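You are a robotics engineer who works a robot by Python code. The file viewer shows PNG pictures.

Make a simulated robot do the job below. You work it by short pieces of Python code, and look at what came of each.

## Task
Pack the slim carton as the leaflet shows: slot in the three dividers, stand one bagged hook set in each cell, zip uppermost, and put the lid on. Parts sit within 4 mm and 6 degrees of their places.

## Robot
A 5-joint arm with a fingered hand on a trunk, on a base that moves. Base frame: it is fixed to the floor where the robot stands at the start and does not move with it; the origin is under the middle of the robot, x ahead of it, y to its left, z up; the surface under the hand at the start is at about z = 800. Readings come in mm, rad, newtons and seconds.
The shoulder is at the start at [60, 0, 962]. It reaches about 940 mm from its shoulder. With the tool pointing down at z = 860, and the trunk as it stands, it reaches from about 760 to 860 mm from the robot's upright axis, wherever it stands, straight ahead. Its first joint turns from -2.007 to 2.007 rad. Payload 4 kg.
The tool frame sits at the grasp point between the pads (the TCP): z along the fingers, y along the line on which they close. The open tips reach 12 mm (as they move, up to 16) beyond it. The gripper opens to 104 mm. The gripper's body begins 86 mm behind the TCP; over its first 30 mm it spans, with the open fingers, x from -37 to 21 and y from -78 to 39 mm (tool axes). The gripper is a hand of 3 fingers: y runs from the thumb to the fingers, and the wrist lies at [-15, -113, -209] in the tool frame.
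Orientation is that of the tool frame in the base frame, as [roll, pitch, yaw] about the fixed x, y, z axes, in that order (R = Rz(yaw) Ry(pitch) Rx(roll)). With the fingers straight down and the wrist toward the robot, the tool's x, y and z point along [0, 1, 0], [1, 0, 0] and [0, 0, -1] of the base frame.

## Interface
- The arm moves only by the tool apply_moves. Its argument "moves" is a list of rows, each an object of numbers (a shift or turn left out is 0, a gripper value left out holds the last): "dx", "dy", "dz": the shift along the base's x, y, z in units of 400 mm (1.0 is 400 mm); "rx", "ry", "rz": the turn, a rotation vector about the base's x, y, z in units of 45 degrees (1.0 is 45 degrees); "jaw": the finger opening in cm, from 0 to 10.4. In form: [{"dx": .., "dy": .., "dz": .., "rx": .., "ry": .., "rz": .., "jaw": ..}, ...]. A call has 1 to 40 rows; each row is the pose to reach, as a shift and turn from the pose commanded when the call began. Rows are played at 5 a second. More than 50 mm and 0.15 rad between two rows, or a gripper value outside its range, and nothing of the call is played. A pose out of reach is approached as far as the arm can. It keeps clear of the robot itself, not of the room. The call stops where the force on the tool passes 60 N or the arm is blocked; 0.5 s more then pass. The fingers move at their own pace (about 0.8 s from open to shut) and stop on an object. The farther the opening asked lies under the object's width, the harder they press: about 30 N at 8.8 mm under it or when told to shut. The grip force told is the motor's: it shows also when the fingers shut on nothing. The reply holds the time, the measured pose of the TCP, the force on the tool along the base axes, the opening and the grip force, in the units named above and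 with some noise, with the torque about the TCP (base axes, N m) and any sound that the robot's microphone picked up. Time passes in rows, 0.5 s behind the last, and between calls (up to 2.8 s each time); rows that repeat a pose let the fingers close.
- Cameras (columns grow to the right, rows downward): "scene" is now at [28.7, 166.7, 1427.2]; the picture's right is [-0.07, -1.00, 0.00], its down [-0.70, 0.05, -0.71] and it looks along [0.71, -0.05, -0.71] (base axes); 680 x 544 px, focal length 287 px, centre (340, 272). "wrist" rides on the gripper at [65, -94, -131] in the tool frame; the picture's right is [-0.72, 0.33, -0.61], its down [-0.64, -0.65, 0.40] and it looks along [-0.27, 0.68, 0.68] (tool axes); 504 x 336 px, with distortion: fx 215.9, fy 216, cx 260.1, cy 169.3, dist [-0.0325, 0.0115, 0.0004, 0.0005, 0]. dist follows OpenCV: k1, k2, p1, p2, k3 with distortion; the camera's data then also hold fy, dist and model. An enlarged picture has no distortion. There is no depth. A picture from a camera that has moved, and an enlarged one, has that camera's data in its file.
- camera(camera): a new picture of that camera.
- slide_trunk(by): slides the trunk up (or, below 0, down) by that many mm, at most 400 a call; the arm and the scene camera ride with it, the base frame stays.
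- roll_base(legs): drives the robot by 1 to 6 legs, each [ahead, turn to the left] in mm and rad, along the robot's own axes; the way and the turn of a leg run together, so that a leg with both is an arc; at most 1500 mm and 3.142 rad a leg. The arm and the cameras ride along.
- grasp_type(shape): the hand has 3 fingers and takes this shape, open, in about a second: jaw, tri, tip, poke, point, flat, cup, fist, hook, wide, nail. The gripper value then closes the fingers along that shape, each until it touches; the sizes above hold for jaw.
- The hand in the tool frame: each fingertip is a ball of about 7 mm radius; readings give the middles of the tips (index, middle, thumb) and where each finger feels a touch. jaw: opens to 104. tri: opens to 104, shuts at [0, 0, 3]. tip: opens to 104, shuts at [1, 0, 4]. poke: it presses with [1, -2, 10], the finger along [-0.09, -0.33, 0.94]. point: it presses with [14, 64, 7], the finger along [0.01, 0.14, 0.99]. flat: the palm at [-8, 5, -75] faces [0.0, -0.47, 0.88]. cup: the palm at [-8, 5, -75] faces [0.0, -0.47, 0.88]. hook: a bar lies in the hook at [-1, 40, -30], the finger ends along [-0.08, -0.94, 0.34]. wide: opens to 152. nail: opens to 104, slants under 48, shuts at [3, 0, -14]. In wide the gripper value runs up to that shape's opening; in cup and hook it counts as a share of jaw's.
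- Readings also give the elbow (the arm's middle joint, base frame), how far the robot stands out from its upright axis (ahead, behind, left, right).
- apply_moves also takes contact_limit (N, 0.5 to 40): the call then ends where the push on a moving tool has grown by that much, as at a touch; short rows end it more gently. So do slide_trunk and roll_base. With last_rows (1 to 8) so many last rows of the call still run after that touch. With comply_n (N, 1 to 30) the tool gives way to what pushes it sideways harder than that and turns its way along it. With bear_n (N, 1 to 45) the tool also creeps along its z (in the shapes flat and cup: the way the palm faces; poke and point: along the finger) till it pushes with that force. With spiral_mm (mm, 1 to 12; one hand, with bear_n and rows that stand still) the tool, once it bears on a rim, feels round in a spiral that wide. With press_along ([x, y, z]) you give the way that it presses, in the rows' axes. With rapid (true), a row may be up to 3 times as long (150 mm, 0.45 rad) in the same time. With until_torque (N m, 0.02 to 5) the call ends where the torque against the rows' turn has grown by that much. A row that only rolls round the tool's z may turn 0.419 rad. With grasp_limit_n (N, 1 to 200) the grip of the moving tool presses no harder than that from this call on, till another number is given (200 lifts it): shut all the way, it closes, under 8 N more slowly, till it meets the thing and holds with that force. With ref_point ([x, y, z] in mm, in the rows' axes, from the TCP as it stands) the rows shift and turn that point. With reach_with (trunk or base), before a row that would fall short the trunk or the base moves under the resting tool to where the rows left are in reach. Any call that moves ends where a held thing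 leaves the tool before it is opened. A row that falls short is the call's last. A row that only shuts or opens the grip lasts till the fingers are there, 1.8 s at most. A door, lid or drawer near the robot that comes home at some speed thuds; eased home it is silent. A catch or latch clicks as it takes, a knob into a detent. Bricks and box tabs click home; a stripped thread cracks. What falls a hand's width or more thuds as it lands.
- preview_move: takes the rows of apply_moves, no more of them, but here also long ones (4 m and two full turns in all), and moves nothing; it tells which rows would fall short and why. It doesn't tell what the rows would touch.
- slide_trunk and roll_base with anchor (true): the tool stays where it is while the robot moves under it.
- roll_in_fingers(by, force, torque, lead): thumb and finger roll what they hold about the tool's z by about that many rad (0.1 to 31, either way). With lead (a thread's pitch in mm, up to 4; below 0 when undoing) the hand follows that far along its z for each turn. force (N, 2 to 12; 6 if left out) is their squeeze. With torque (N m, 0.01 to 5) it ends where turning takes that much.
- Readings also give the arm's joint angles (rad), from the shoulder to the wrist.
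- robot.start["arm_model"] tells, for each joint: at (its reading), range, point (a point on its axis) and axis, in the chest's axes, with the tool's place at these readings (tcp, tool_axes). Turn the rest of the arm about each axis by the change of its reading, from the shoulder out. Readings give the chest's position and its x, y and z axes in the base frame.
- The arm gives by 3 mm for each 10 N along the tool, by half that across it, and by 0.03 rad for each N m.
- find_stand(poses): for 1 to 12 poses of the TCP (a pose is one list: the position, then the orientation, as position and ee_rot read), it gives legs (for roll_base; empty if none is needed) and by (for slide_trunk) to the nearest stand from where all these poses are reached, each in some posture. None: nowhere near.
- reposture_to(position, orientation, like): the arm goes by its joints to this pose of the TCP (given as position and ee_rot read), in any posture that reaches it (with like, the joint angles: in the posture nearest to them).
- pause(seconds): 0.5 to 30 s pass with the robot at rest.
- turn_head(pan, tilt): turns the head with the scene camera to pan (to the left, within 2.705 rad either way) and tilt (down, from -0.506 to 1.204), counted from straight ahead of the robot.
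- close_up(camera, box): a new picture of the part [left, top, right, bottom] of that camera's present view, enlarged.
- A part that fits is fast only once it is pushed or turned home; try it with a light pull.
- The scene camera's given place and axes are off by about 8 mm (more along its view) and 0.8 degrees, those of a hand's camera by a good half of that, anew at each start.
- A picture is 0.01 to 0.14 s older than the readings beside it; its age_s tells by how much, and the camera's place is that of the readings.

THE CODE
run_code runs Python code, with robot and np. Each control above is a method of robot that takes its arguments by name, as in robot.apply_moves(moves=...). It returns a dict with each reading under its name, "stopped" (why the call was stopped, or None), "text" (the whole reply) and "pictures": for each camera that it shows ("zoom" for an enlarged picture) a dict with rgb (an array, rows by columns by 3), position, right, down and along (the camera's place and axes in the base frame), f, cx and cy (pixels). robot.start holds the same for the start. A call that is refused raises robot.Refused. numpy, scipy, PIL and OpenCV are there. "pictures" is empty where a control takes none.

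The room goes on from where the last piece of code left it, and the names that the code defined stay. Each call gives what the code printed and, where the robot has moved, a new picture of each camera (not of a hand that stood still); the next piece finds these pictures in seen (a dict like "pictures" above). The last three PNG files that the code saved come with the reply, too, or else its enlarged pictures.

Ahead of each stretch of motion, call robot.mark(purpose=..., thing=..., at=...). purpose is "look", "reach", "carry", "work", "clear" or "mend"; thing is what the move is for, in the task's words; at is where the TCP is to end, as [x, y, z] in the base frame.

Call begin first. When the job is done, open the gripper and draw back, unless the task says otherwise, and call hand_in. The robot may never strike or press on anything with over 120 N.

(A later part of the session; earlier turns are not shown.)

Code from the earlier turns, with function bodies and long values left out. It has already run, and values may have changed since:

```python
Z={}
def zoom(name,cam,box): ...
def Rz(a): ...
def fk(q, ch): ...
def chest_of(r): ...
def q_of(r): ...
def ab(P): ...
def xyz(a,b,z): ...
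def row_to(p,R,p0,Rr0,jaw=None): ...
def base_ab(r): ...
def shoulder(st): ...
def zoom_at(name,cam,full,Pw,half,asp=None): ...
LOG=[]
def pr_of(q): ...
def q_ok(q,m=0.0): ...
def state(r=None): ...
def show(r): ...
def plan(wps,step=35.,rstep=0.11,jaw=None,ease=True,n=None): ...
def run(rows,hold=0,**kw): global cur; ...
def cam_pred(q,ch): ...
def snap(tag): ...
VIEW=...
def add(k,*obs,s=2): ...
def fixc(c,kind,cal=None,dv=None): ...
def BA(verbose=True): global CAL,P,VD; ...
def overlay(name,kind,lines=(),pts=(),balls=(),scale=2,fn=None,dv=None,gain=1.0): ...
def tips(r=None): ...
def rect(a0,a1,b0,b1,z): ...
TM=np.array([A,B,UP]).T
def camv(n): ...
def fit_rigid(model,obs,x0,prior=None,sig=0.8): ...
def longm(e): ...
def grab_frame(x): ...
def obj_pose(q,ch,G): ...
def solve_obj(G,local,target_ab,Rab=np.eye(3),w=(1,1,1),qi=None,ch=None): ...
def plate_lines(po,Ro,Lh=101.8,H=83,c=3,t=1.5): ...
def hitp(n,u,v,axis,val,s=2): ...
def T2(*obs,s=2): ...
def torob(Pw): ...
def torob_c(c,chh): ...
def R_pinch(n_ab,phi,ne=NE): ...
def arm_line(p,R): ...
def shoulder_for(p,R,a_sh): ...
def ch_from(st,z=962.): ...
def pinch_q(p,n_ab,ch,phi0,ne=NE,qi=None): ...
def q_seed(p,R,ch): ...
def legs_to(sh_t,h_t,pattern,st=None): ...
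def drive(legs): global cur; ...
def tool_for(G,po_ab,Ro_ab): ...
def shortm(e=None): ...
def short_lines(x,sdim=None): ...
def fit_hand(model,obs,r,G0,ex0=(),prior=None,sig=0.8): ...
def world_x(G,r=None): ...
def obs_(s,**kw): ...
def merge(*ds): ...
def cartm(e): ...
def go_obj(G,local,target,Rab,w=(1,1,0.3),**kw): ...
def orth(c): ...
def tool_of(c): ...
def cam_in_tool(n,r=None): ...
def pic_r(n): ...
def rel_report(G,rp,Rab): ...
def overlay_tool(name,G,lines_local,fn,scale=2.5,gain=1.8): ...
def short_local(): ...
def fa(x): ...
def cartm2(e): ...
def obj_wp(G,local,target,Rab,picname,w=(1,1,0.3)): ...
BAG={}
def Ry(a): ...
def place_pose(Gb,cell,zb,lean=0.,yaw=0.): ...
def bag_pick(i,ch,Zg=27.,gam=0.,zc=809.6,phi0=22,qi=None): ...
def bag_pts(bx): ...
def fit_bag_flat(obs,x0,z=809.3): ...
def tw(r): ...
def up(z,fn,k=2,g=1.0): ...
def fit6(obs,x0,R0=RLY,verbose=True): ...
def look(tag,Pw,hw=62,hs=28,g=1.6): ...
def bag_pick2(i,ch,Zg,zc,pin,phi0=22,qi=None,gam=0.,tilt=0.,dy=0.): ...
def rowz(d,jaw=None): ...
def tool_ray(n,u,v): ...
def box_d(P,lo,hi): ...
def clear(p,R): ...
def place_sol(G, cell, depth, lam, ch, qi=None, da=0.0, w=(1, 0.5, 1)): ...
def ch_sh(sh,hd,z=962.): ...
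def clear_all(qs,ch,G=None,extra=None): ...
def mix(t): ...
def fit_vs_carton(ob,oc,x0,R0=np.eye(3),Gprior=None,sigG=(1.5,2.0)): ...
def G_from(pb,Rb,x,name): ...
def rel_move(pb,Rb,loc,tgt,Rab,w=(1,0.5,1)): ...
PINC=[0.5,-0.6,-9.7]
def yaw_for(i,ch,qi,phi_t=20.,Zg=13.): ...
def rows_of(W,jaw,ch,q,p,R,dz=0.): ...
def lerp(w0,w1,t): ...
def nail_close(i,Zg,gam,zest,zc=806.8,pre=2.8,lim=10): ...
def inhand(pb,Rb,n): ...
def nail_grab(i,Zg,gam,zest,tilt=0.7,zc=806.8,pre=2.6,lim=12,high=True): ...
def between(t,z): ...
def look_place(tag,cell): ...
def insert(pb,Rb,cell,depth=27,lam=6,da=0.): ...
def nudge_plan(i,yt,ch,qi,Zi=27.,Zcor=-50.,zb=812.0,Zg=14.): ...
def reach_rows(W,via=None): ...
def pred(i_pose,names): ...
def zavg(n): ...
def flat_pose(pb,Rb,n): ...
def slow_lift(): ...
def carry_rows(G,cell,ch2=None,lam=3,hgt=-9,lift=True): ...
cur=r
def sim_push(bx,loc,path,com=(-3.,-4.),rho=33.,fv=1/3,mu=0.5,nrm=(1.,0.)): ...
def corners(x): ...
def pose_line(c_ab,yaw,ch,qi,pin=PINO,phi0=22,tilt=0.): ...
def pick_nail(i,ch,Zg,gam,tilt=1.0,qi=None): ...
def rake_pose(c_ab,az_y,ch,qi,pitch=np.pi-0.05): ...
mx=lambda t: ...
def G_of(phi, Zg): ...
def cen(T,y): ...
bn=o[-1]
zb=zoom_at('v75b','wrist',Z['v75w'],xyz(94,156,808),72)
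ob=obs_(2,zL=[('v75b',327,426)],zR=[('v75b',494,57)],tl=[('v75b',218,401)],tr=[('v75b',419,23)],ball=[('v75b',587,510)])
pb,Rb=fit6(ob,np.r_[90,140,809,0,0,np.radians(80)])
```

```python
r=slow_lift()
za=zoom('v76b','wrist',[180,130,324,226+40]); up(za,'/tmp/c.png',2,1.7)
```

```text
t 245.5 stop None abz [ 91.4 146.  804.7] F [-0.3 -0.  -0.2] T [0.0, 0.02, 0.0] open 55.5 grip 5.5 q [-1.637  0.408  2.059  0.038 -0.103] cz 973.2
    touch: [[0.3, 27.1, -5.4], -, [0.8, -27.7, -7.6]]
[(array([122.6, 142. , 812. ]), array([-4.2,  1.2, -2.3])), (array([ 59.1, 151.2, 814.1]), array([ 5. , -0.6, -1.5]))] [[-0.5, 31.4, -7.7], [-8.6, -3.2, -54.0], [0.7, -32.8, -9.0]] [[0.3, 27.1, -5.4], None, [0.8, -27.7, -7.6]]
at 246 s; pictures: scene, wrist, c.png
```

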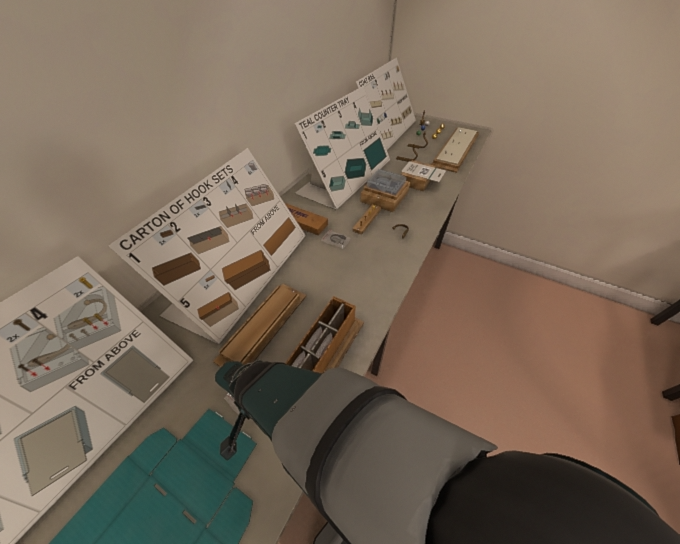

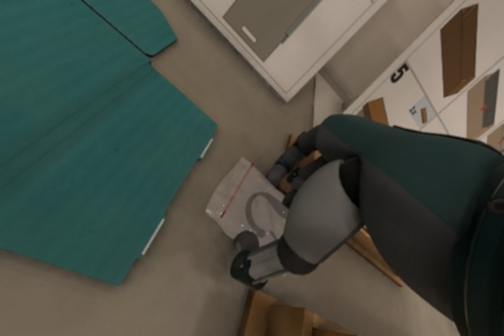

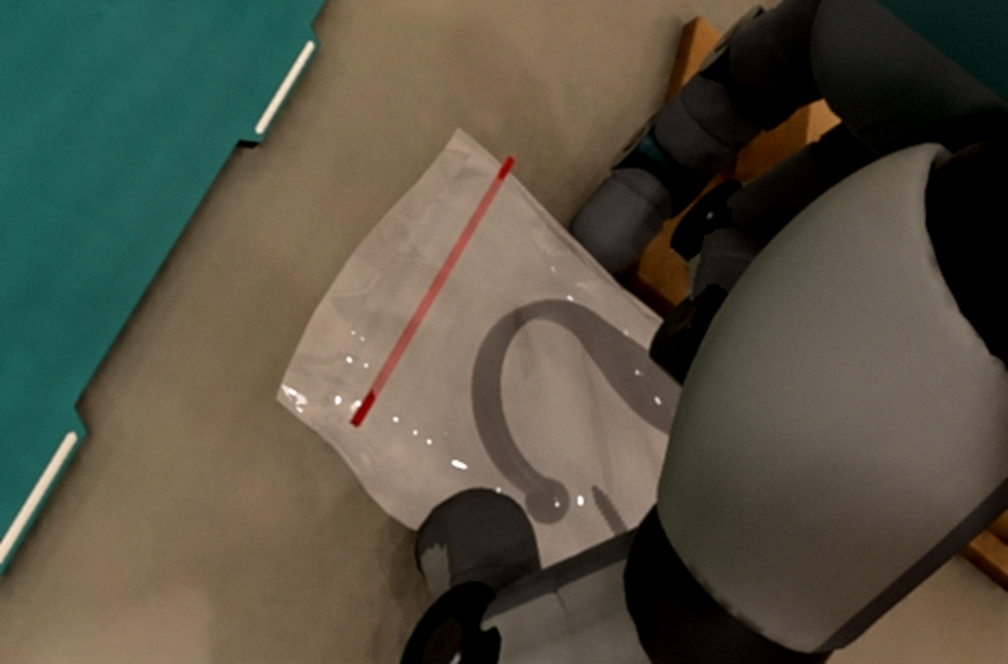

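```python
w,s=snap('v76'); VIEW['v76b']='76w'; VIEW['v76w']='76w'; VIEW['v76s']='76s'
ob=obs_(2,zL=[('v76b',355,424)],zR=[('v76b',512,159)],tl=[('v76b',277,399)],tr=[('v76b',459,127)],ball=[('v76b',547,500)])
pb,Rb=fit6(ob,np.r_[90,140,811,0,0,np.radians(80)])
G=inhand(pb,Rb,'v76b')
print([ (pb+Rb@np.array(v)).round(1) for v in ([3.5,28.5,8],[3.5,-28.5,8],[8.8,0,-28],[8.8,0,20])])
```

```text
pos [ 90.  140.8 811.7] rot deg [-2.9 -2.7 83. ] off [0. 0. 0.] res [-0.6 -0.2  0.1 -0.9  0.8  0.1 -0.2  0.5 -0.2  0.4  0.   0.   0. ]
G [-6.3 -2.5 -7. ] rel lean -3.5 skew -0.1 tilt 4.6
tip [  2.4 -33.8   5.8] touch [  4.4 -29.3   6.5]
tip [-4.  30.1  7.2] touch [-2.2 25.1  7.2]
[array([ 62.9, 152.2, 806.4]), array([119.4, 145.3, 810. ]), array([ 87.1, 113. , 802.9]), array([ 93. , 160.6, 802.9])]
at 246 s; pictures: none, as the robot has not moved
```

```python
r=run([{'dz':d/400} for d in (0.4,0.8,1.3,1.9,2.6,3.5,4.6,6,8)]); print(tw(cur),cur['fingertips'],cur.get('touch'))
w,s=snap('v77'); za=zoom('v77b','wrist',[180,130,324,266]); up(za,'/tmp/c.png',2,1.7); VIEW['v77b']='77w'
```

```text
t 247.6 stop None abz [ 93.1 146.4 812.1] F [-0.2 -1.1 -0.5] T [-0.03, -0.02, 0.01] open 52.8 grip 10.4 q [-1.637  0.393  2.056  0.058 -0.103] cz 973.2
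    touch: [[-2.2, 25.3, -4.7], -, [-2.5, -25.2, -3.6]]
[(array([122.7, 144. , 821.7]), array([-4.7, -2.7, -5.1])), (array([ 64.3, 150.7, 823.1]), array([ 3.5, -3.4, -7. ]))] [[0.7, 29.6, -10.0], [-9.0, -2.0, -58.2], [0.0, -29.2, -10.7]] [[-2.2, 25.3, -4.7], None, [-2.5, -25.2, -3.6]]
at 248 s; pictures: scene, wrist, c.png
```

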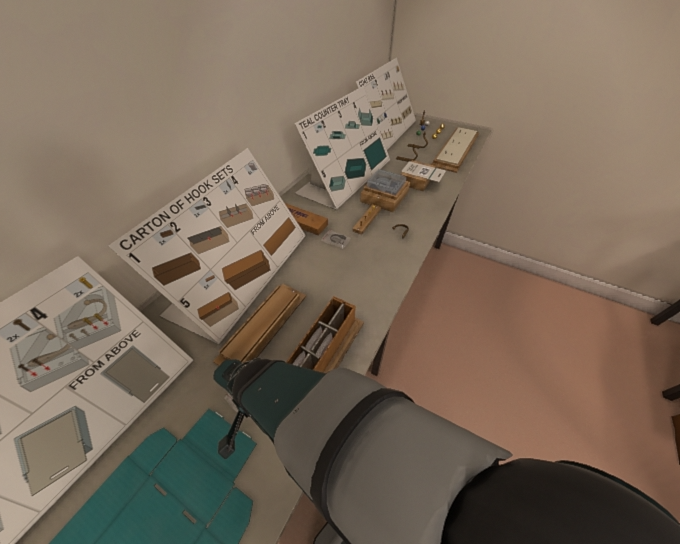

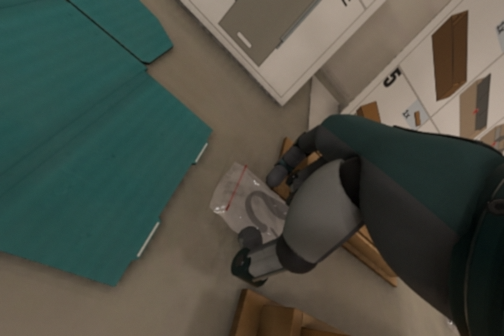

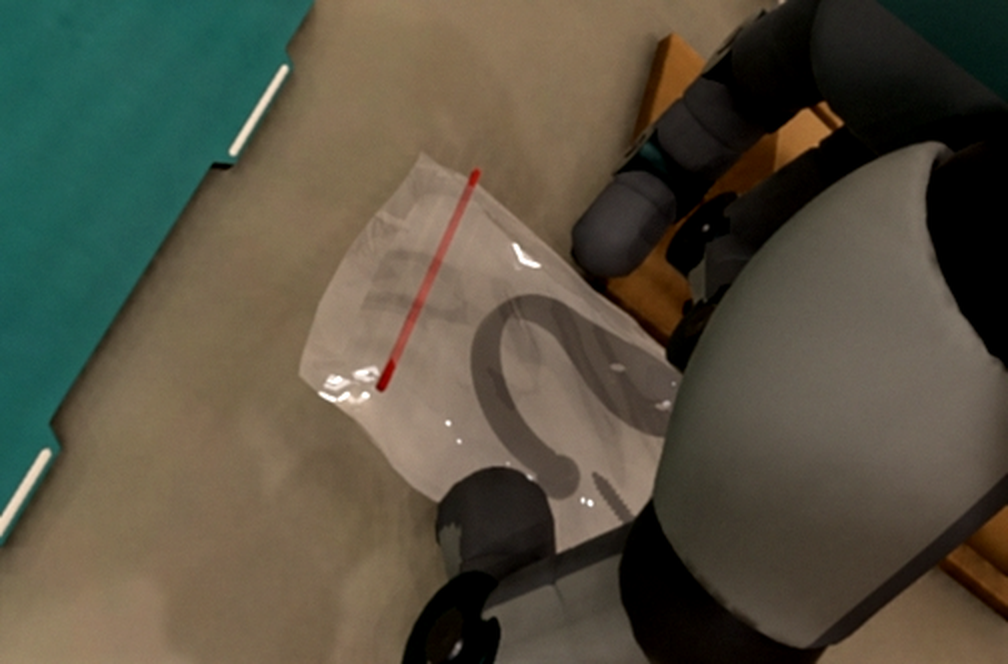

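```python
ob=obs_(2,zL=[('v77b',381,388)],zR=[('v77b',476,171)],tl=[('v77b',299,373)],tr=[('v77b',421,150)],ball=[('v77b',560,476)])
pb,Rb=fit6(ob,np.r_[90,140,815,0.3,0,np.radians(80)])
G=inhand(pb,Rb,'v77b')
print([ (pb+Rb@np.array(v)).round(1) for v in ([3.5,28.5,8],[3.5,-28.5,8],[8.8,0,-28],[8.8,0,20],[3.5,0,40])])
```

```text
pos [ 92.9 140.2 815.5] rot deg [ 8.3 10.7 82.4] off [0. 0. 0.] res [-0.6 -0.4  0.3 -1.   0.8  0.3 -0.3  0.7 -0.2  0.4  0.   0.   0. ]
G [-5.9  0.9 -4.1] rel lean -1.2 skew -0.2 tilt -11.4
tip [-11.3 -27.    6.6] touch [ -5.3 -23.8   3.6]
tip [-0.4 30.8  6.1] touch [ 5.8 25.5  3.4]
[array([ 65.5, 151.7, 817.7]), array([120.7, 144.4, 805.7]), array([ 87.6, 112.3, 808. ]), array([ 93.4, 159.9, 806.1]), array([ 97. , 179.8, 810.4])]
at 248 s; pictures: none, as the robot has not moved
```

```python
ch,q,p,R=state()
w=Z['v77w']
for u,v in [(213,131),(118,287),(143,67),(200,160),(157,222)]: print((u,v),hitp('v76w',u,v,2,803,s=1).round(0))
VIEW['v77w']='77w'
for u,v in [(213,131),(118,287),(143,67)]: print((u,v),hitp('v77w',u,v,2,803,s=1).round(0))
print(hitp('v77b',318,0,2,803).round(0),hitp('v77b',0,548,2,803).round(0),hitp('v77b',50,425,2,803).round(0),hitp('v77b',288,50,2,803).round(0))
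for cn in [(85,155),(80,158),(88,152)]:
  for y in (58,55,52):
    c=np.array(cn)+Rz(np.radians(y))[:2,:2]@[13,0]
    wp,qq,phi=pose_line(np.r_[c,809.5],np.radians(y),ch,q,phi0=20)
    pp,RR=fk(qq,ch); T=np.array([ab(pp+RR@np.array(t)) for t in LOG[100]['fingertips']]); cl=clear(pp,RR)
    print(cn,y,'phi',round(phi,1),qq.round(2),T[[0,2]].round(0).tolist(),{k:cl[k] for k in ('carton','holder','rack','fence','rackplate')},corners(np.r_[cn,np.radians(y)]).round(0).tolist())
```

```text
(213, 131) [132. 207. 803.]
(118, 287) [ 13. 207. 803.]
(143, 67) [138. 274. 803.]
(200, 160) [101. 204. 803.]
(157, 222) [ 48. 207. 803.]
(213, 131) [138. 205. 803.]
(118, 287) [ 13. 205. 803.]
(143, 67) [144. 275. 803.]
[140. 205. 803.] [ 38. 203. 803.] [ 53. 206. 803.] [126. 205. 803.]
(85, 155) 58 phi 16.3 [-1.64  0.38  2.16 -0.1   0.45] [[124.0, 145.0, 809.0], [59.0, 186.0, 810.0]] {'carton': (20.2, 56), 'holder': (45.8, 10), 'rack': (19.5, 2), 'fence': (45.3, 16), 'rackplate': (11.4, 1)} [[82.0, 205.0], [131.0, 174.0], [88.0, 105.0], [39.0, 136.0]]
(85, 155) 55 phi 18.8 [-1.64  0.38  2.18 -0.13  0.52] [[123.0, 143.0, 809.0], [61.0, 187.0, 810.0]] {'carton': (17.2, 39), 'holder': (44.2, 10), 'rack': (17.2, 2), 'fence': (43.2, 16), 'rackplate': (10.4, 1)} [[84.0, 205.0], [132.0, 172.0], [86.0, 105.0], [38.0, 138.0]]
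(85, 155) 52 phi 21.6 [-1.63  0.38  2.19 -0.17  0.58] [[122.0, 141.0, 809.0], [63.0, 189.0, 810.0]] {'carton': (13.1, 39), 'holder': (42.5, 10), 'rack': (15.5, 2), 'fence': (41.1, 16), 'rackplate': (9.8, 1)} [[87.0, 205.0], [133.0, 169.0], [83.0, 105.0], [37.0, 141.0]]
(80, 158) 58 phi 16.4 [-1.64  0.37  2.18 -0.11  0.46] [[119.0, 148.0, 809.0], [54.0, 189.0, 810.0]] {'carton': (20.6, 39), 'holder': (43.5, 10), 'rack': (22.4, 2), 'fence': (45.9, 16), 'rackplate': (13.8, 1)} [[77.0, 208.0], [126.0, 177.0], [83.0, 108.0], [34.0, 139.0]]
(80, 158) 55 phi 19.0 [-1.64  0.37  2.2  -0.14  0.52] [[118.0, 146.0, 809.0], [56.0, 190.0, 810.0]] {'carton': (16.8, 39), 'holder': (41.9, 10), 'rack': (20.3, 2), 'fence': (43.1, 18), 'rackplate': (12.8, 1)} [[79.0, 208.0], [127.0, 175.0], [81.0, 108.0], [33.0, 141.0]]
(80, 158) 52 phi 21.8 [-1.64  0.37  2.21 -0.18  0.59] [[117.0, 144.0, 809.0], [58.0, 192.0, 810.0]] {'carton': (13.7, 39), 'holder': (40.2, 10), 'rack': (18.9, 2), 'fence': (39.6, 18), 'rackplate': (12.3, 1)} [[82.0, 208.0], [128.0, 172.0], [78.0, 108.0], [32.0, 144.0]]
(88, 152) 58 phi 16.0 [-1.64  0.39  2.15 -0.09  0.45] [[127.0, 142.0, 809.0], [62.0, 183.0, 810.0]] {'carton': (18.4, 56), 'holder': (44.7, 3), 'rack': (16.8, 1), 'fence': (44.8, 16), 'rackplate': (10.2, 1)} [[85.0, 202.0], [134.0, 171.0], [91.0, 102.0], [42.0, 133.0]]
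(88, 152) 55 phi 18.6 [-1.63  0.39  2.16 -0.12  0.51] [[126.0, 140.0, 809.0], [64.0, 184.0, 810.0]] {'carton': (16.1, 56), 'holder': (45.6, 10), 'rack': (14.6, 1), 'fence': (42.6, 16), 'rackplate': (9.4, 1)} [[87.0, 202.0], [135.0, 169.0], [89.0, 102.0], [41.0, 135.0]]
(88, 152) 52 phi 21.3 [-1.63  0.39  2.18 -0.16  0.58] [[125.0, 138.0, 809.0], [66.0, 186.0, 810.0]] {'carton': (13.1, 39), 'holder': (43.9, 10), 'rack': (12.7, 1), 'fence': (40.3, 16), 'rackplate': (8.6, 0)} [[90.0, 202.0], [136.0, 166.0], [86.0, 102.0], [40.0, 138.0]]
at 248 s; pictures: none, as the robot has not moved
```

```python
ch,q,p,R=state()
c0=ab(p+R@np.array(PINC)); y0=np.degrees(np.arctan2(*(TM.T@R[:,1])[[1,0]]))+90; print(c0,y0)
yt=55.; bn=np.r_[85,154,np.radians(yt)]; Rn=Rz(bn[2])[:2,:2]
c1=np.r_[bn[:2]+Rn@[6,1.5],c0[2]-1.5]
W=[];J=[];qi=q;qs=[]
N=8
for k in range(1,N+1):
    t=k/N; t=t-0.4*np.sin(2*np.pi*t)/(2*np.pi); tt=min(1,t*1.25)
    wp,qi,phi=pose_line(c0+(c1-c0)*np.array([t,tt,t]),np.radians(y0+(yt-y0)*t),ch,qi,pin=PINC,phi0=10); W.append(wp); J.append(4.7); qs.append(qi)
zt=fk(qi,ch)[1][:,2]
W+=[(wp[0]+zt*0.8,*wp[1:]),(wp[0]+zt*1.2,*wp[1:]),(wp[0]+zt*1.2,*wp[1:])]; J+=[5.6,6.15,6.15]
wp2,qi,phi=pose_line(np.r_[bn[:2]+Rn@[13.5,0],814],bn[2],ch,qi); W.append(wp2); J.append(6.15); qs.append(qi)
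rows=rows_of(W,J,ch,q,p,R); print(phi,{k:v for k,v in clear_all(qs,ch).items() if v[0]<40},[ab(w_[0]).round(1).tolist() for w_ in W])
robot.mark(purpose='mend',thing='bagged hook set',at=list(map(float,W[-1][0])))
r=run(rows); print(cur['fingertips'],cur.get('touch'))
look('78',xyz(88,160,808),hw=72); pred(bn,['v78a','v78h'])
```

```text
[ 94.157 147.427 821.849] 82.86213017446214
18.787755207644928 {'carton': (15.8, 7, 39), 'holder': (23.8, 0, 4), 'table': (9.1, 8, 3), 'rack': (16.2, 7, 1), 'fence': (32.1, 0, 5), 'rackplate': (13.1, 0, 0)} [[94.1, 147.8, 812.1], [93.4, 149.7, 811.9], [92.5, 152.4, 811.6], [91.5, 155.5, 811.4], [90.6, 158.7, 811.2], [89.9, 161.1, 811.1], [89.5, 161.3, 811.0], [89.2, 161.5, 811.0], [89.3, 161.7, 810.2], [89.4, 161.8, 809.8], [89.4, 161.8, 809.8], [93.5, 166.0, 809.6]]
t 250.7 stop None abz [ 91.7 165.9 809.5] F [ 1.2 -0.1  0.3] T [-0.04, 0.03, 0.0] open 61.5 grip 0.0 q [-1.637  0.37   2.176 -0.124  0.513] cz 973.2
[[-0.1, 37.3, -3.8], [-8.1, -4.0, -46.8], [0.1, -37.6, -4.7]] None
v78a {'zL': (217, 373), 'zR': (405, 28), 'ball': (534, 448), 'bl': (793, 727), 'br': (860, 311), 'tl': (125, 368), 'tr': (339, 17)}
v78h {'zL': (394, 1119), 'zR': (261, 503), 'ball': (789, 805), 'bl': (1274, 762), 'br': (1091, 166), 'tl': (310, 1205), 'tr': (181, 547)}
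at 251 s; pictures: scene, wrist, c.png, b.png
```

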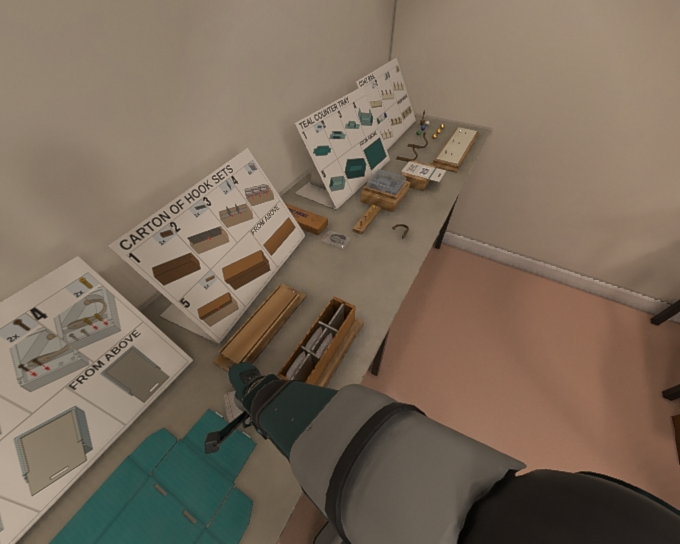

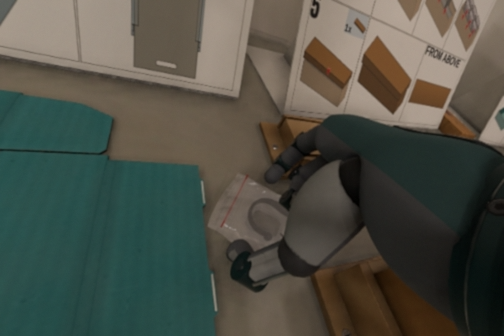

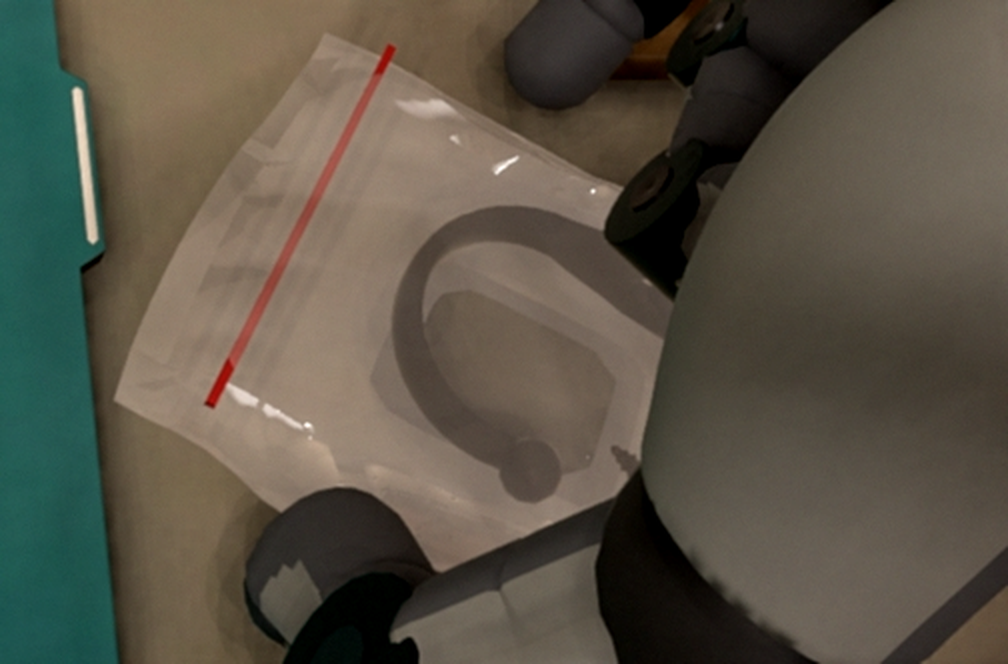

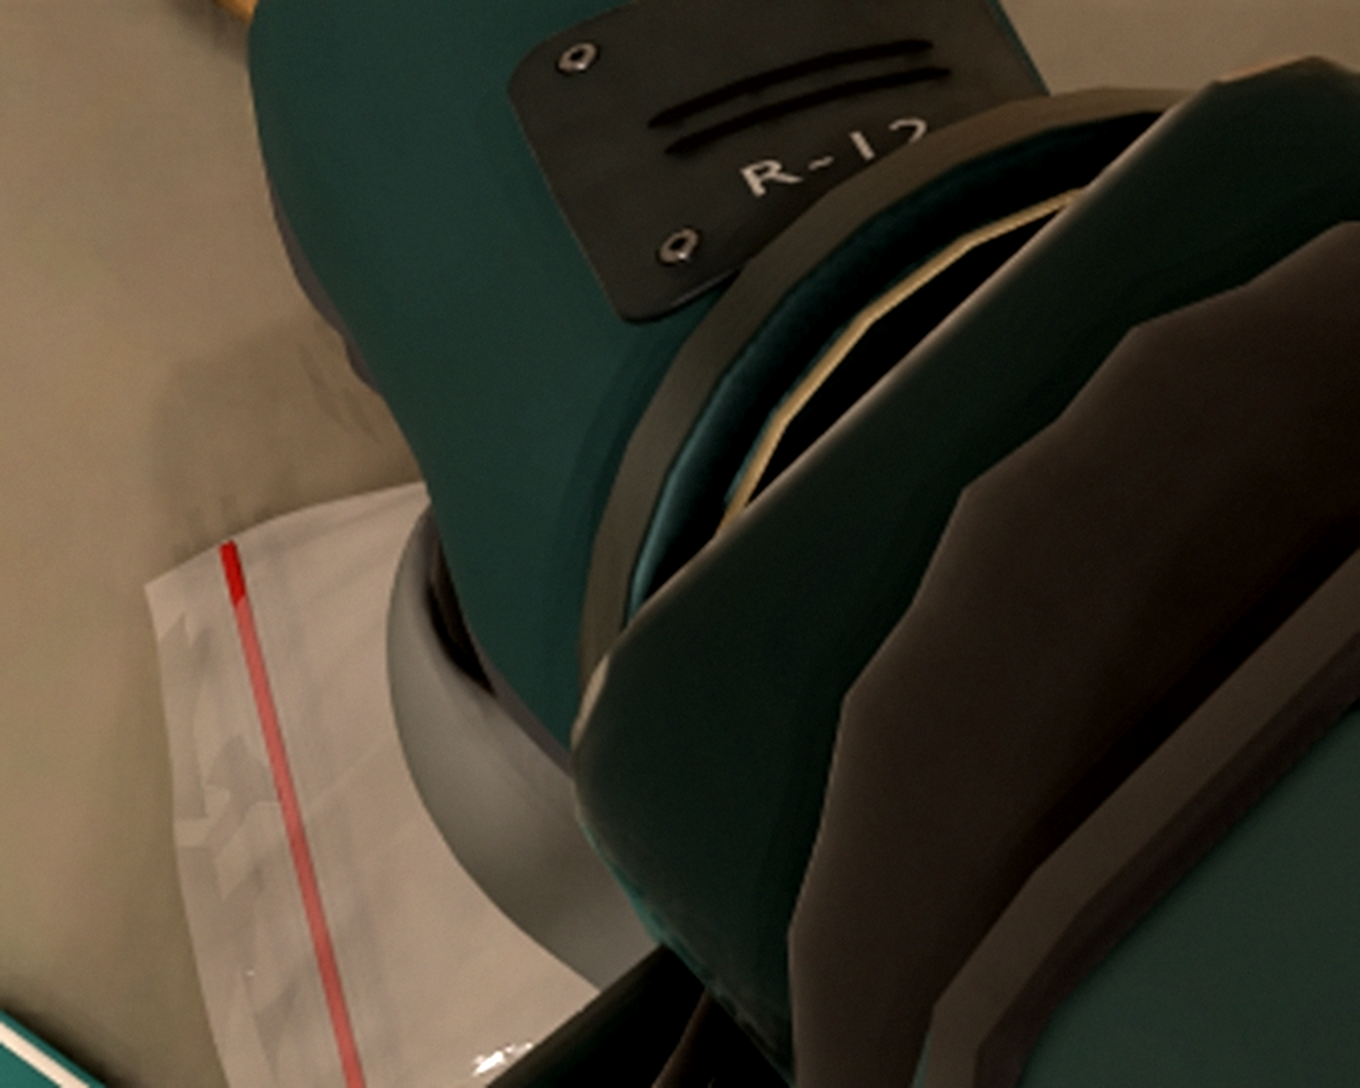

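```python
ob=obs_(2,zL=[('v78a',210,406)],zR=[('v78a',392,46),('v78h',228,543)],tl=[('v78a',114,399)],tr=[('v78a',325,33),('v78h',146,587)],ball=[('v78a',530,470)])
pb,Rb=fit6(ob,np.r_[85,154,809,0,0,np.radians(55)])
xf=flat_pose(pb,Rb,'v78a'); print(xf[:2],np.degrees(xf[2]))
G_=inhand(pb,Rb,'v78a'); print(ab(np.array(pic_r('v78a')['position'])).round(1), ab(state()[2]).round(1))
```

```text
pos [ 82.9 155.2 808.6] rot deg [-0.  -0.4 56.3] off [2.3 1.7 1. ] res [-0.4 -0.6 -0.1 -0.6 -0.2 -0.3  0.7  0.5 -0.2 -0.1  0.4  0.4 -0.2  0.5  1.5  1.2  0.7]
[ 84.348 155.448] 56.31880153142768
G [-12.7  -1.3  -4.9] rel lean 18.4 skew -1.3 tilt -0.2
tip [ -3.1 -38.9  11.4] touch None
tip [-3.8 36.  13. ] touch None
[ 91.8 165.6 808.1] [ 93.8 165.9 811.2]
at 251 s; pictures: none, as the robot has not moved
```

```python
BAG[3]=np.r_[84.3,155.4,np.radians(55.8)]
G=nail_grab(3,13.5,0,zavg('v78a'),zc=806.8,high=False,lim=10)
r=slow_lift()
w,s=snap('v79'); za=zoom('v79b','wrist',[180,130,324,266]); up(za,'/tmp/c.png',2,1.7); VIEW['v79b']='79w'
```

```text
phi 18.0 Pc [ 93.2 167.5 808.4]
t 252.3 stop None abz [ 93.  169.5 802. ] F [ 0.2 -1.3  5.2] T [-0.04, -0.04, 0.0] open 57.3 grip 5.0 q [-1.644  0.391  2.159 -0.103  0.508] cz 973.2
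    touch: [[-1.5, 29.6, -1.9], -, [-1.2, -30.0, -2.8]]
[(array([120. , 148.1, 808.3]), array([-3.7,  3.1, -5.5])), (array([ 62.5, 187.6, 809.1]), array([ 4.6, -3. , -4.4]))] [[-0.2, 34.3, -7.3], [-8.8, -2.9, -53.8], [0.0, -35.5, -6.9]] [[-1.5, 29.6, -1.9], None, [-1.2, -30.0, -2.8]]
t 255.6 stop None abz [ 93.3 170.1 806.7] F [ 0.4  0.4 -0.3] T [0.01, -0.02, -0.02] open 54.3 grip 9.9 q [-1.644  0.379  2.157 -0.086  0.51 ] cz 973.2
    touch: [[0.4, 26.9, -5.1], -, [2.2, -29.0, -2.4]]
[(array([116.4, 151.9, 814.9]), array([-1.5,  2. , -3.7])), (array([ 66.3, 186.4, 817.2]), array([ 3.9,  1.2, -7. ]))] [[0.8, 29.2, -8.9], [-8.6, -2.1, -57.8], [1.3, -31.7, -10.0]] [[0.4, 26.9, -5.1], None, [2.2, -29.0, -2.4]]
at 256 s; pictures: scene, wrist, c.png
```

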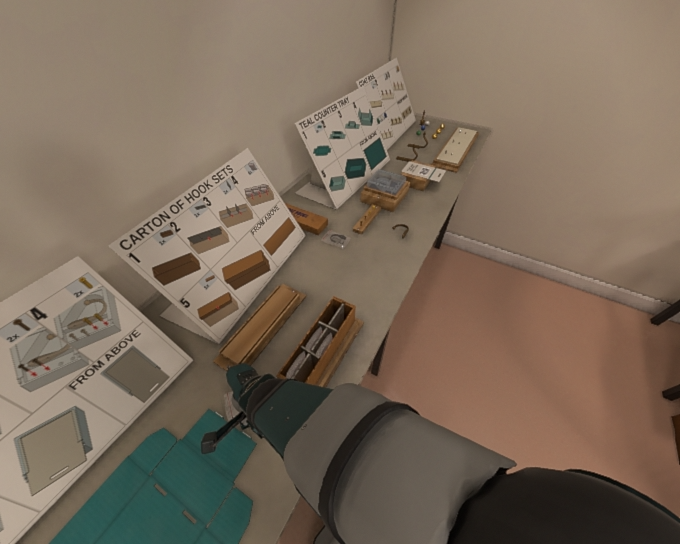

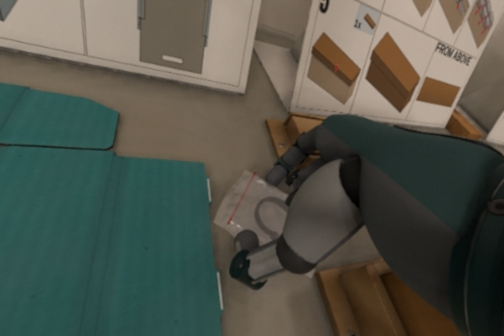

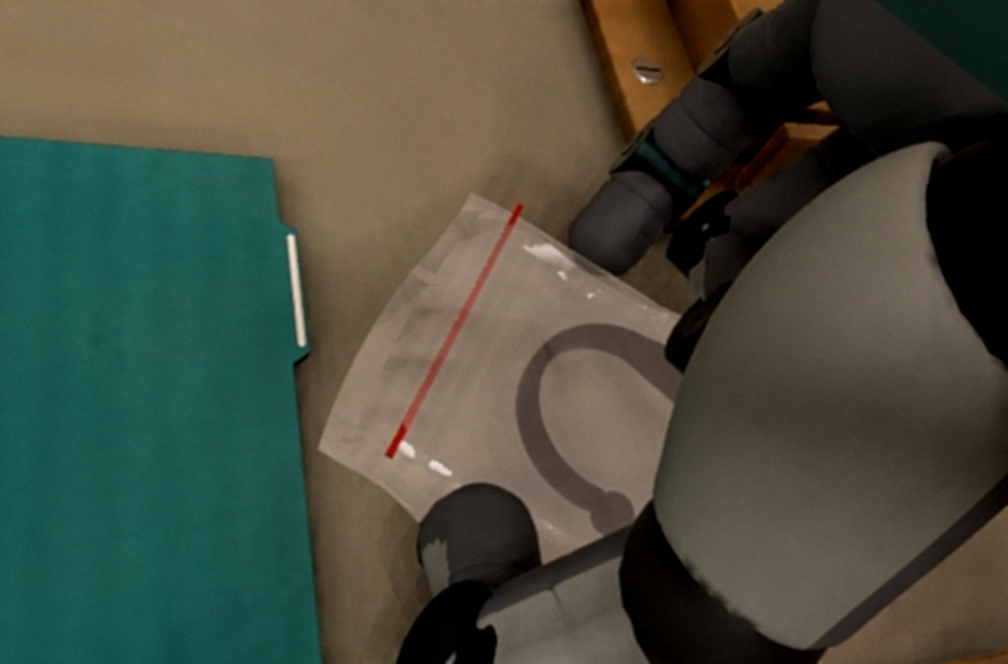

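```python
ob=obs_(2,zL=[('v79b',389,456)],zR=[('v79b',520,206)],tl=[('v79b',318,448)],tr=[('v79b',471,193)],ball=[('v79b',612,512)])
pb,Rb=fit6(ob,np.r_[85,155,811,0,0,np.radians(55)])
G=inhand(pb,Rb,'v79b')
print([ (pb+Rb@np.array(v)).round(1) for v in ([3.5,28.5,14],[3.5,-28.5,14],[8.8,0,-28],[8.8,0,20],[3.5,0,40])])
```

```text
pos [ 82.5 156.2 811. ] rot deg [ 2.1 -0.9 55.2] off [0. 0. 0.] res [-0.5 -0.5 -0.  -0.8  0.8  0.3 -0.2  0.5 -0.1  0.5  0.   0.   0. ]
G [-14.8  -0.6 -10.3] rel lean 16.4 skew 0.4 tilt -0.2
tip [ -3.2 -29.7  15.5] touch [  0.6 -27.4  16.2]
tip [-4.2 31.3 15.3] touch [ 2.8 28.6 18.3]
[array([ 67.1, 184.1, 808.5]), array([113.9, 151.6, 807.2]), array([ 66.5, 133.6, 801.3]), array([ 93.9, 173. , 802.7]), array([105.3, 189.2, 808.6])]
at 256 s; pictures: none, as the robot has not moved
```

```python
robot.mark(purpose='carry',thing='bagged hook set',at=list(map(float,np.array(cur['position'])+[0,0,32])))
r=run([{'dz':d/400} for d in (0.5,1.3,2.6,5,9,15,23,32)]); print(tw(cur),cur['fingertips'],cur.get('touch'))
w,s=snap('v80'); za=zoom('v80b','wrist',[180,130,324,266]); up(za,'/tmp/c.png',2,1.7); VIEW['v80b']='80w'
```

```text
t 257.6 stop None abz [ 92.2 171.1 838.5] F [ 0.4  0.1 -0.6] T [0.02, 0.05, 0.01] open 54.5 grip 9.9 q [-1.642  0.304  2.147 -0.002  0.508] cz 973.2
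    touch: [[-0.9, 27.2, -5.2], -, [3.3, -29.0, -3.0]]
[(array([115.3, 152.8, 846.7]), array([-2. ,  0.8, -4. ])), (array([ 65.2, 187.4, 849. ]), array([ 4.4,  1.9, -6.1]))] [[0.8, 29.2, -8.9], [-8.9, -1.8, -59.2], [1.3, -31.7, -10.0]] [[-0.9, 27.2, -5.2], None, [3.3, -29.0, -3.0]]
at 258 s; pictures: scene, wrist, c.png
```

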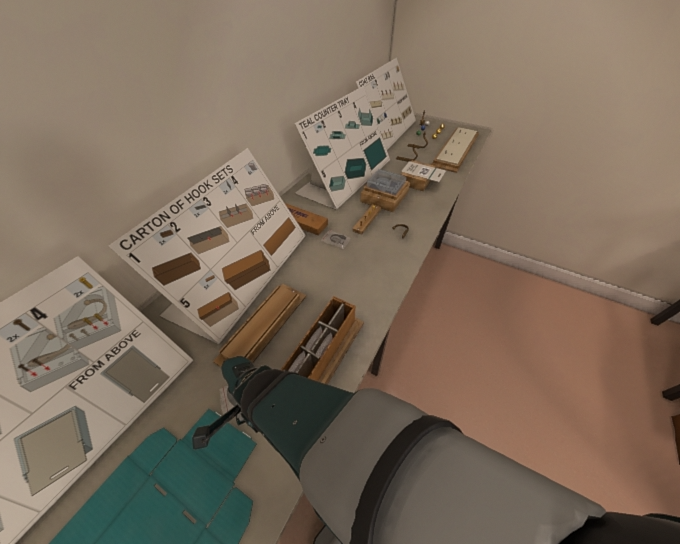

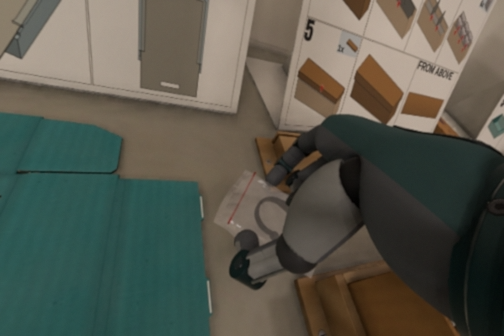

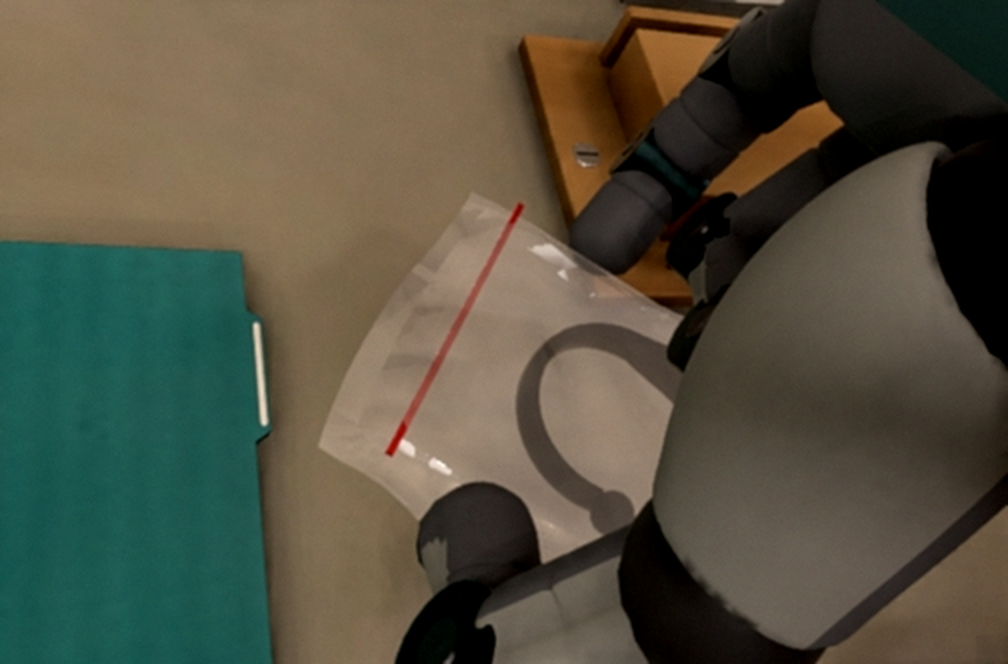

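```python
ob=obs_(2,zL=[('v80b',389,454)],zR=[('v80b',521,205)],tl=[('v80b',318,446)],tr=[('v80b',472,192)],ball=[('v80b',612,512)])
pb,Rb=fit6(ob,np.r_[85,155,843,0,0,np.radians(55)])
G=inhand(pb,Rb,'v80b')
ch,q,p,R=state()
for cell in ('RN','RF'):
    for depth in (-9,28):
        wp,e,qq=place_sol(G,cell,depth,4,ch); print(cell,depth,qq.round(2),e.round(1),ab(wp[0]).round(0),clear(*fk(qq,ch))['carton'])
    rows,ca,wp=carry_rows(G,cell)
    pv=robot.preview_move(moves=rows); print(pv['text'][:200])
    wp,e,qq=place_sol(G,cell,28,5,ch)
    rows2=rows+[row_to(*fk(qq,ch),p,R,4.7)]
    print(robot.preview_move(moves=rows2)['text'][:300])
for k in (60,63,79,80,87,89,95): r_=LOG[k]; print(k,q_of(r_).round(2),shoulder(base_ab(r_)).round(0),np.degrees(base_ab(r_)[2]).round(0),chest_of(r_)[2].round(0))
```

```text
pos [ 80.9 155.9 843.9] rot deg [ 2.3 -1.1 55. ] off [0. 0. 0.] res [-0.4 -0.4  0.  -0.7  0.7  0.3 -0.2  0.5 -0.1  0.4  0.   0.   0. ]
G [-14.7  -0.7 -10.5] rel lean 16.1 skew 0.6 tilt -0.3
tip [ -2.9 -29.7  15.6] touch [  1.1 -27.8  15. ]
tip [-3.7 31.2 15.1] touch [ 2.4 28.5 19. ]
RN -9 [-1.14  0.54  2.46 -1.61  1.7 ] [ 0.2 -0.6 -2.3] [ -7. -68. 962.] (39.4, 10)
RN 28 [-1.14  0.68  2.43 -1.72  1.71] [ 0.3 -1.1 -2.4] [ -9. -67. 925.] (4.7, 8)
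pre-place [-1.14  0.55  2.46 -1.63  1.71] [ 0.2 -0.6 -2.2] [ -7.9 -67.5 962.2]
19 {'carton': (28.6, 0, 38), 'bag-carton': (4.9, 3), 'bag-holder': (36.6, 0), 'rack': (37.3, 0, 1), 'bag-fence': (25.2, 0)} [-1.14  0.55  2.55 -0.01  1.71] [2, 8, 35, 57, 72, 87]
every row is in reach
fingertips at the last pose, as now bent (base frame): [[521.0, -107.0, 962.0], [470.0, -83.0, 940.0], [509.0, -46.0, 961.0]]
every row is in reach
fingertips at the last pose, as now bent (base frame): [[518.0, -104.0, 923.0], [467.0, -81.0, 902.0], [507.0, -44.0, 922.0]]
RF -9 [-1.18  0.55  2.39 -1.55  1.69] [ 0.  -0.1 -0.5] [ 21. -67. 962.] (24.5, 14)
RF 28 [-1.17  0.68  2.37 -1.65  1.69] [ 0.1 -0.3 -0.6] [ 18. -67. 925.] (0.3, 12)
pre-place [-1.17  0.57  2.39 -1.58  1.7 ] [ 0.  -0.1 -0.4] [ 19.8 -67.1 962.1]
18 {'carton': (25.1, 16, 14), 'bag-carton': (6.8, 3), 'bag-holder': (38.9, 0), 'rack': (39.3, 0, 1), 'bag-fence': (26.4, 0)} [-1.17  0.56  2.49 -0.01  1.7 ] [2, 8, 39, 61, 76, 92]
every row is in reach
fingertips at the last pose, as now bent (base frame): [[548.0, -100.0, 962.0], [497.0, -79.0, 940.0], [535.0, -40.0, 961.0]]
every row is in reach
fingertips at the last pose, as now bent (base frame): [[546.0, -98.0, 923.0], [493.0, -77.0, 903.0], [533.0, -38.0, 922.0]]
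60 [-1.14  0.46  2.54 -1.61  1.74] [-400.  339.] -102.0 962.0
63 [-1.14  0.54  2.54 -1.6   1.65] [-400.  339.] -102.0 962.0
79 [-1.23  0.55  2.47 -1.59  1.69] [-419.  275.] -106.0 984.0
80 [-1.22  0.62  2.47 -1.61  1.62] [-420.  274.] -106.0 985.0
87 [-1.19  0.54  2.55 -1.66  1.72] [-420.  274.] -106.0 985.0
89 [-1.19  0.6   2.53 -1.69  1.68] [-419.  275.] -106.0 973.0
95 [-1.23  0.52  2.42 -1.52  1.68] [-436.  216.] -106.0 973.0
at 258 s; pictures: scene, wrist
```

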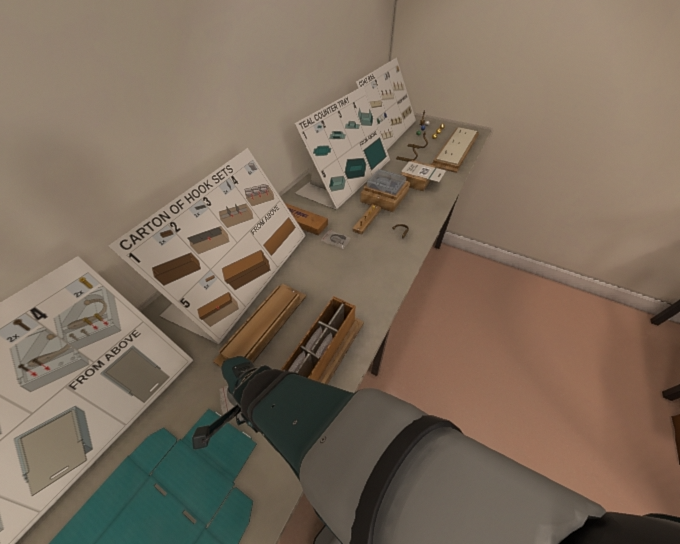

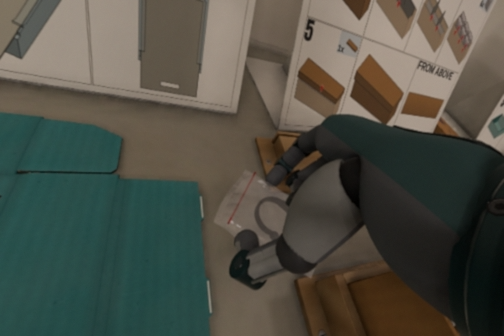

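```python
def carry2(G,cell,prof,lam=3,hgt=-9,step=32,rstep=0.105,extra=None):
    ch,q,p,R=state()
    wp,e,qh=place_sol(G,cell,hgt,lam,ch); ph,Rh=fk(qh,ch); print('pre-place',qh.round(2),e.round(1),ab(wp[0]).round(1))
    p0r=np.array(pr_of(q)); p1r=np.array(pr_of(qh)); mx=lambda t: tuple(p0r*(1-t)+p1r*t)
    def bt(t,z): P_=p*(1-t)+ph*t; P_[2]=z; return P_
    wps=[(bt(t,z),*mx(u)) for t,z,u in prof]+[(ph,*p1r)]
    rows,qs=plan(wps,step=step,rstep=rstep)
    rows=[{k:(v*0.35 if k!='jaw' else v) for k,v in rows[0].items()}]+rows
    ca=clear_all(qs,ch,G,extra); print(len(rows),{k:v for k,v in ca.items() if v[0]<40},np.max(qs,0).round(2),[round(r_['dz']*400) for r_ in rows[:8]])
    return rows,ca,wp
rows,ca,wp=carry2(G,'RF',[(0.0,875,0.0),(0.08,928,0.08),(0.4,968,0.42),(0.78,980,0.82)])
print(robot.preview_move(moves=rows)['text'][:100])
assert ca['bag-carton'][0]>7 and ca['carton'][0]>15
robot.mark(purpose='carry',thing='bagged hook set',at=list(map(float,wp[0])))
r=run(rows); print(cur['fingertips'],cur.get('touch'))
look_place('81','RF')
```

```text
pre-place [-1.17  0.57  2.39 -1.58  1.7 ] [ 0.  -0.1 -0.4] [ 19.8 -67.1 962.1]
21 {'carton': (25.1, 19, 14), 'bag-carton': (10.0, 19), 'bag-fence': (39.5, 0)} [-1.17  0.56  2.49  0.13  1.7 ] [6, 18, 36, 58, 81, 95, 105, 114]
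every row is in reach
fingertips at the last pose, as now bent (base frame): [[548.0, -100.0, 962.0]
t 262.3 stop None abz [ 20.6 -68.6 961.8] F [ 0.7 -0.4 -0.5] T [0.0, 0.02, 0.02] open 54.4 grip 10.0 q [-1.175  0.559  2.388 -1.562  1.693] cz 973.2
    touch: [[0.1, 26.9, -4.8], -, [4.5, -29.1, -3.2]]
[[0.8, 29.2, -8.9], [-8.9, -1.8, -59.2], [1.3, -31.7, -10.0]] [[0.1, 26.9, -4.8], None, [4.5, -29.1, -3.2]]
at 262 s; pictures: scene, wrist, c.png, b.png, a.png
```

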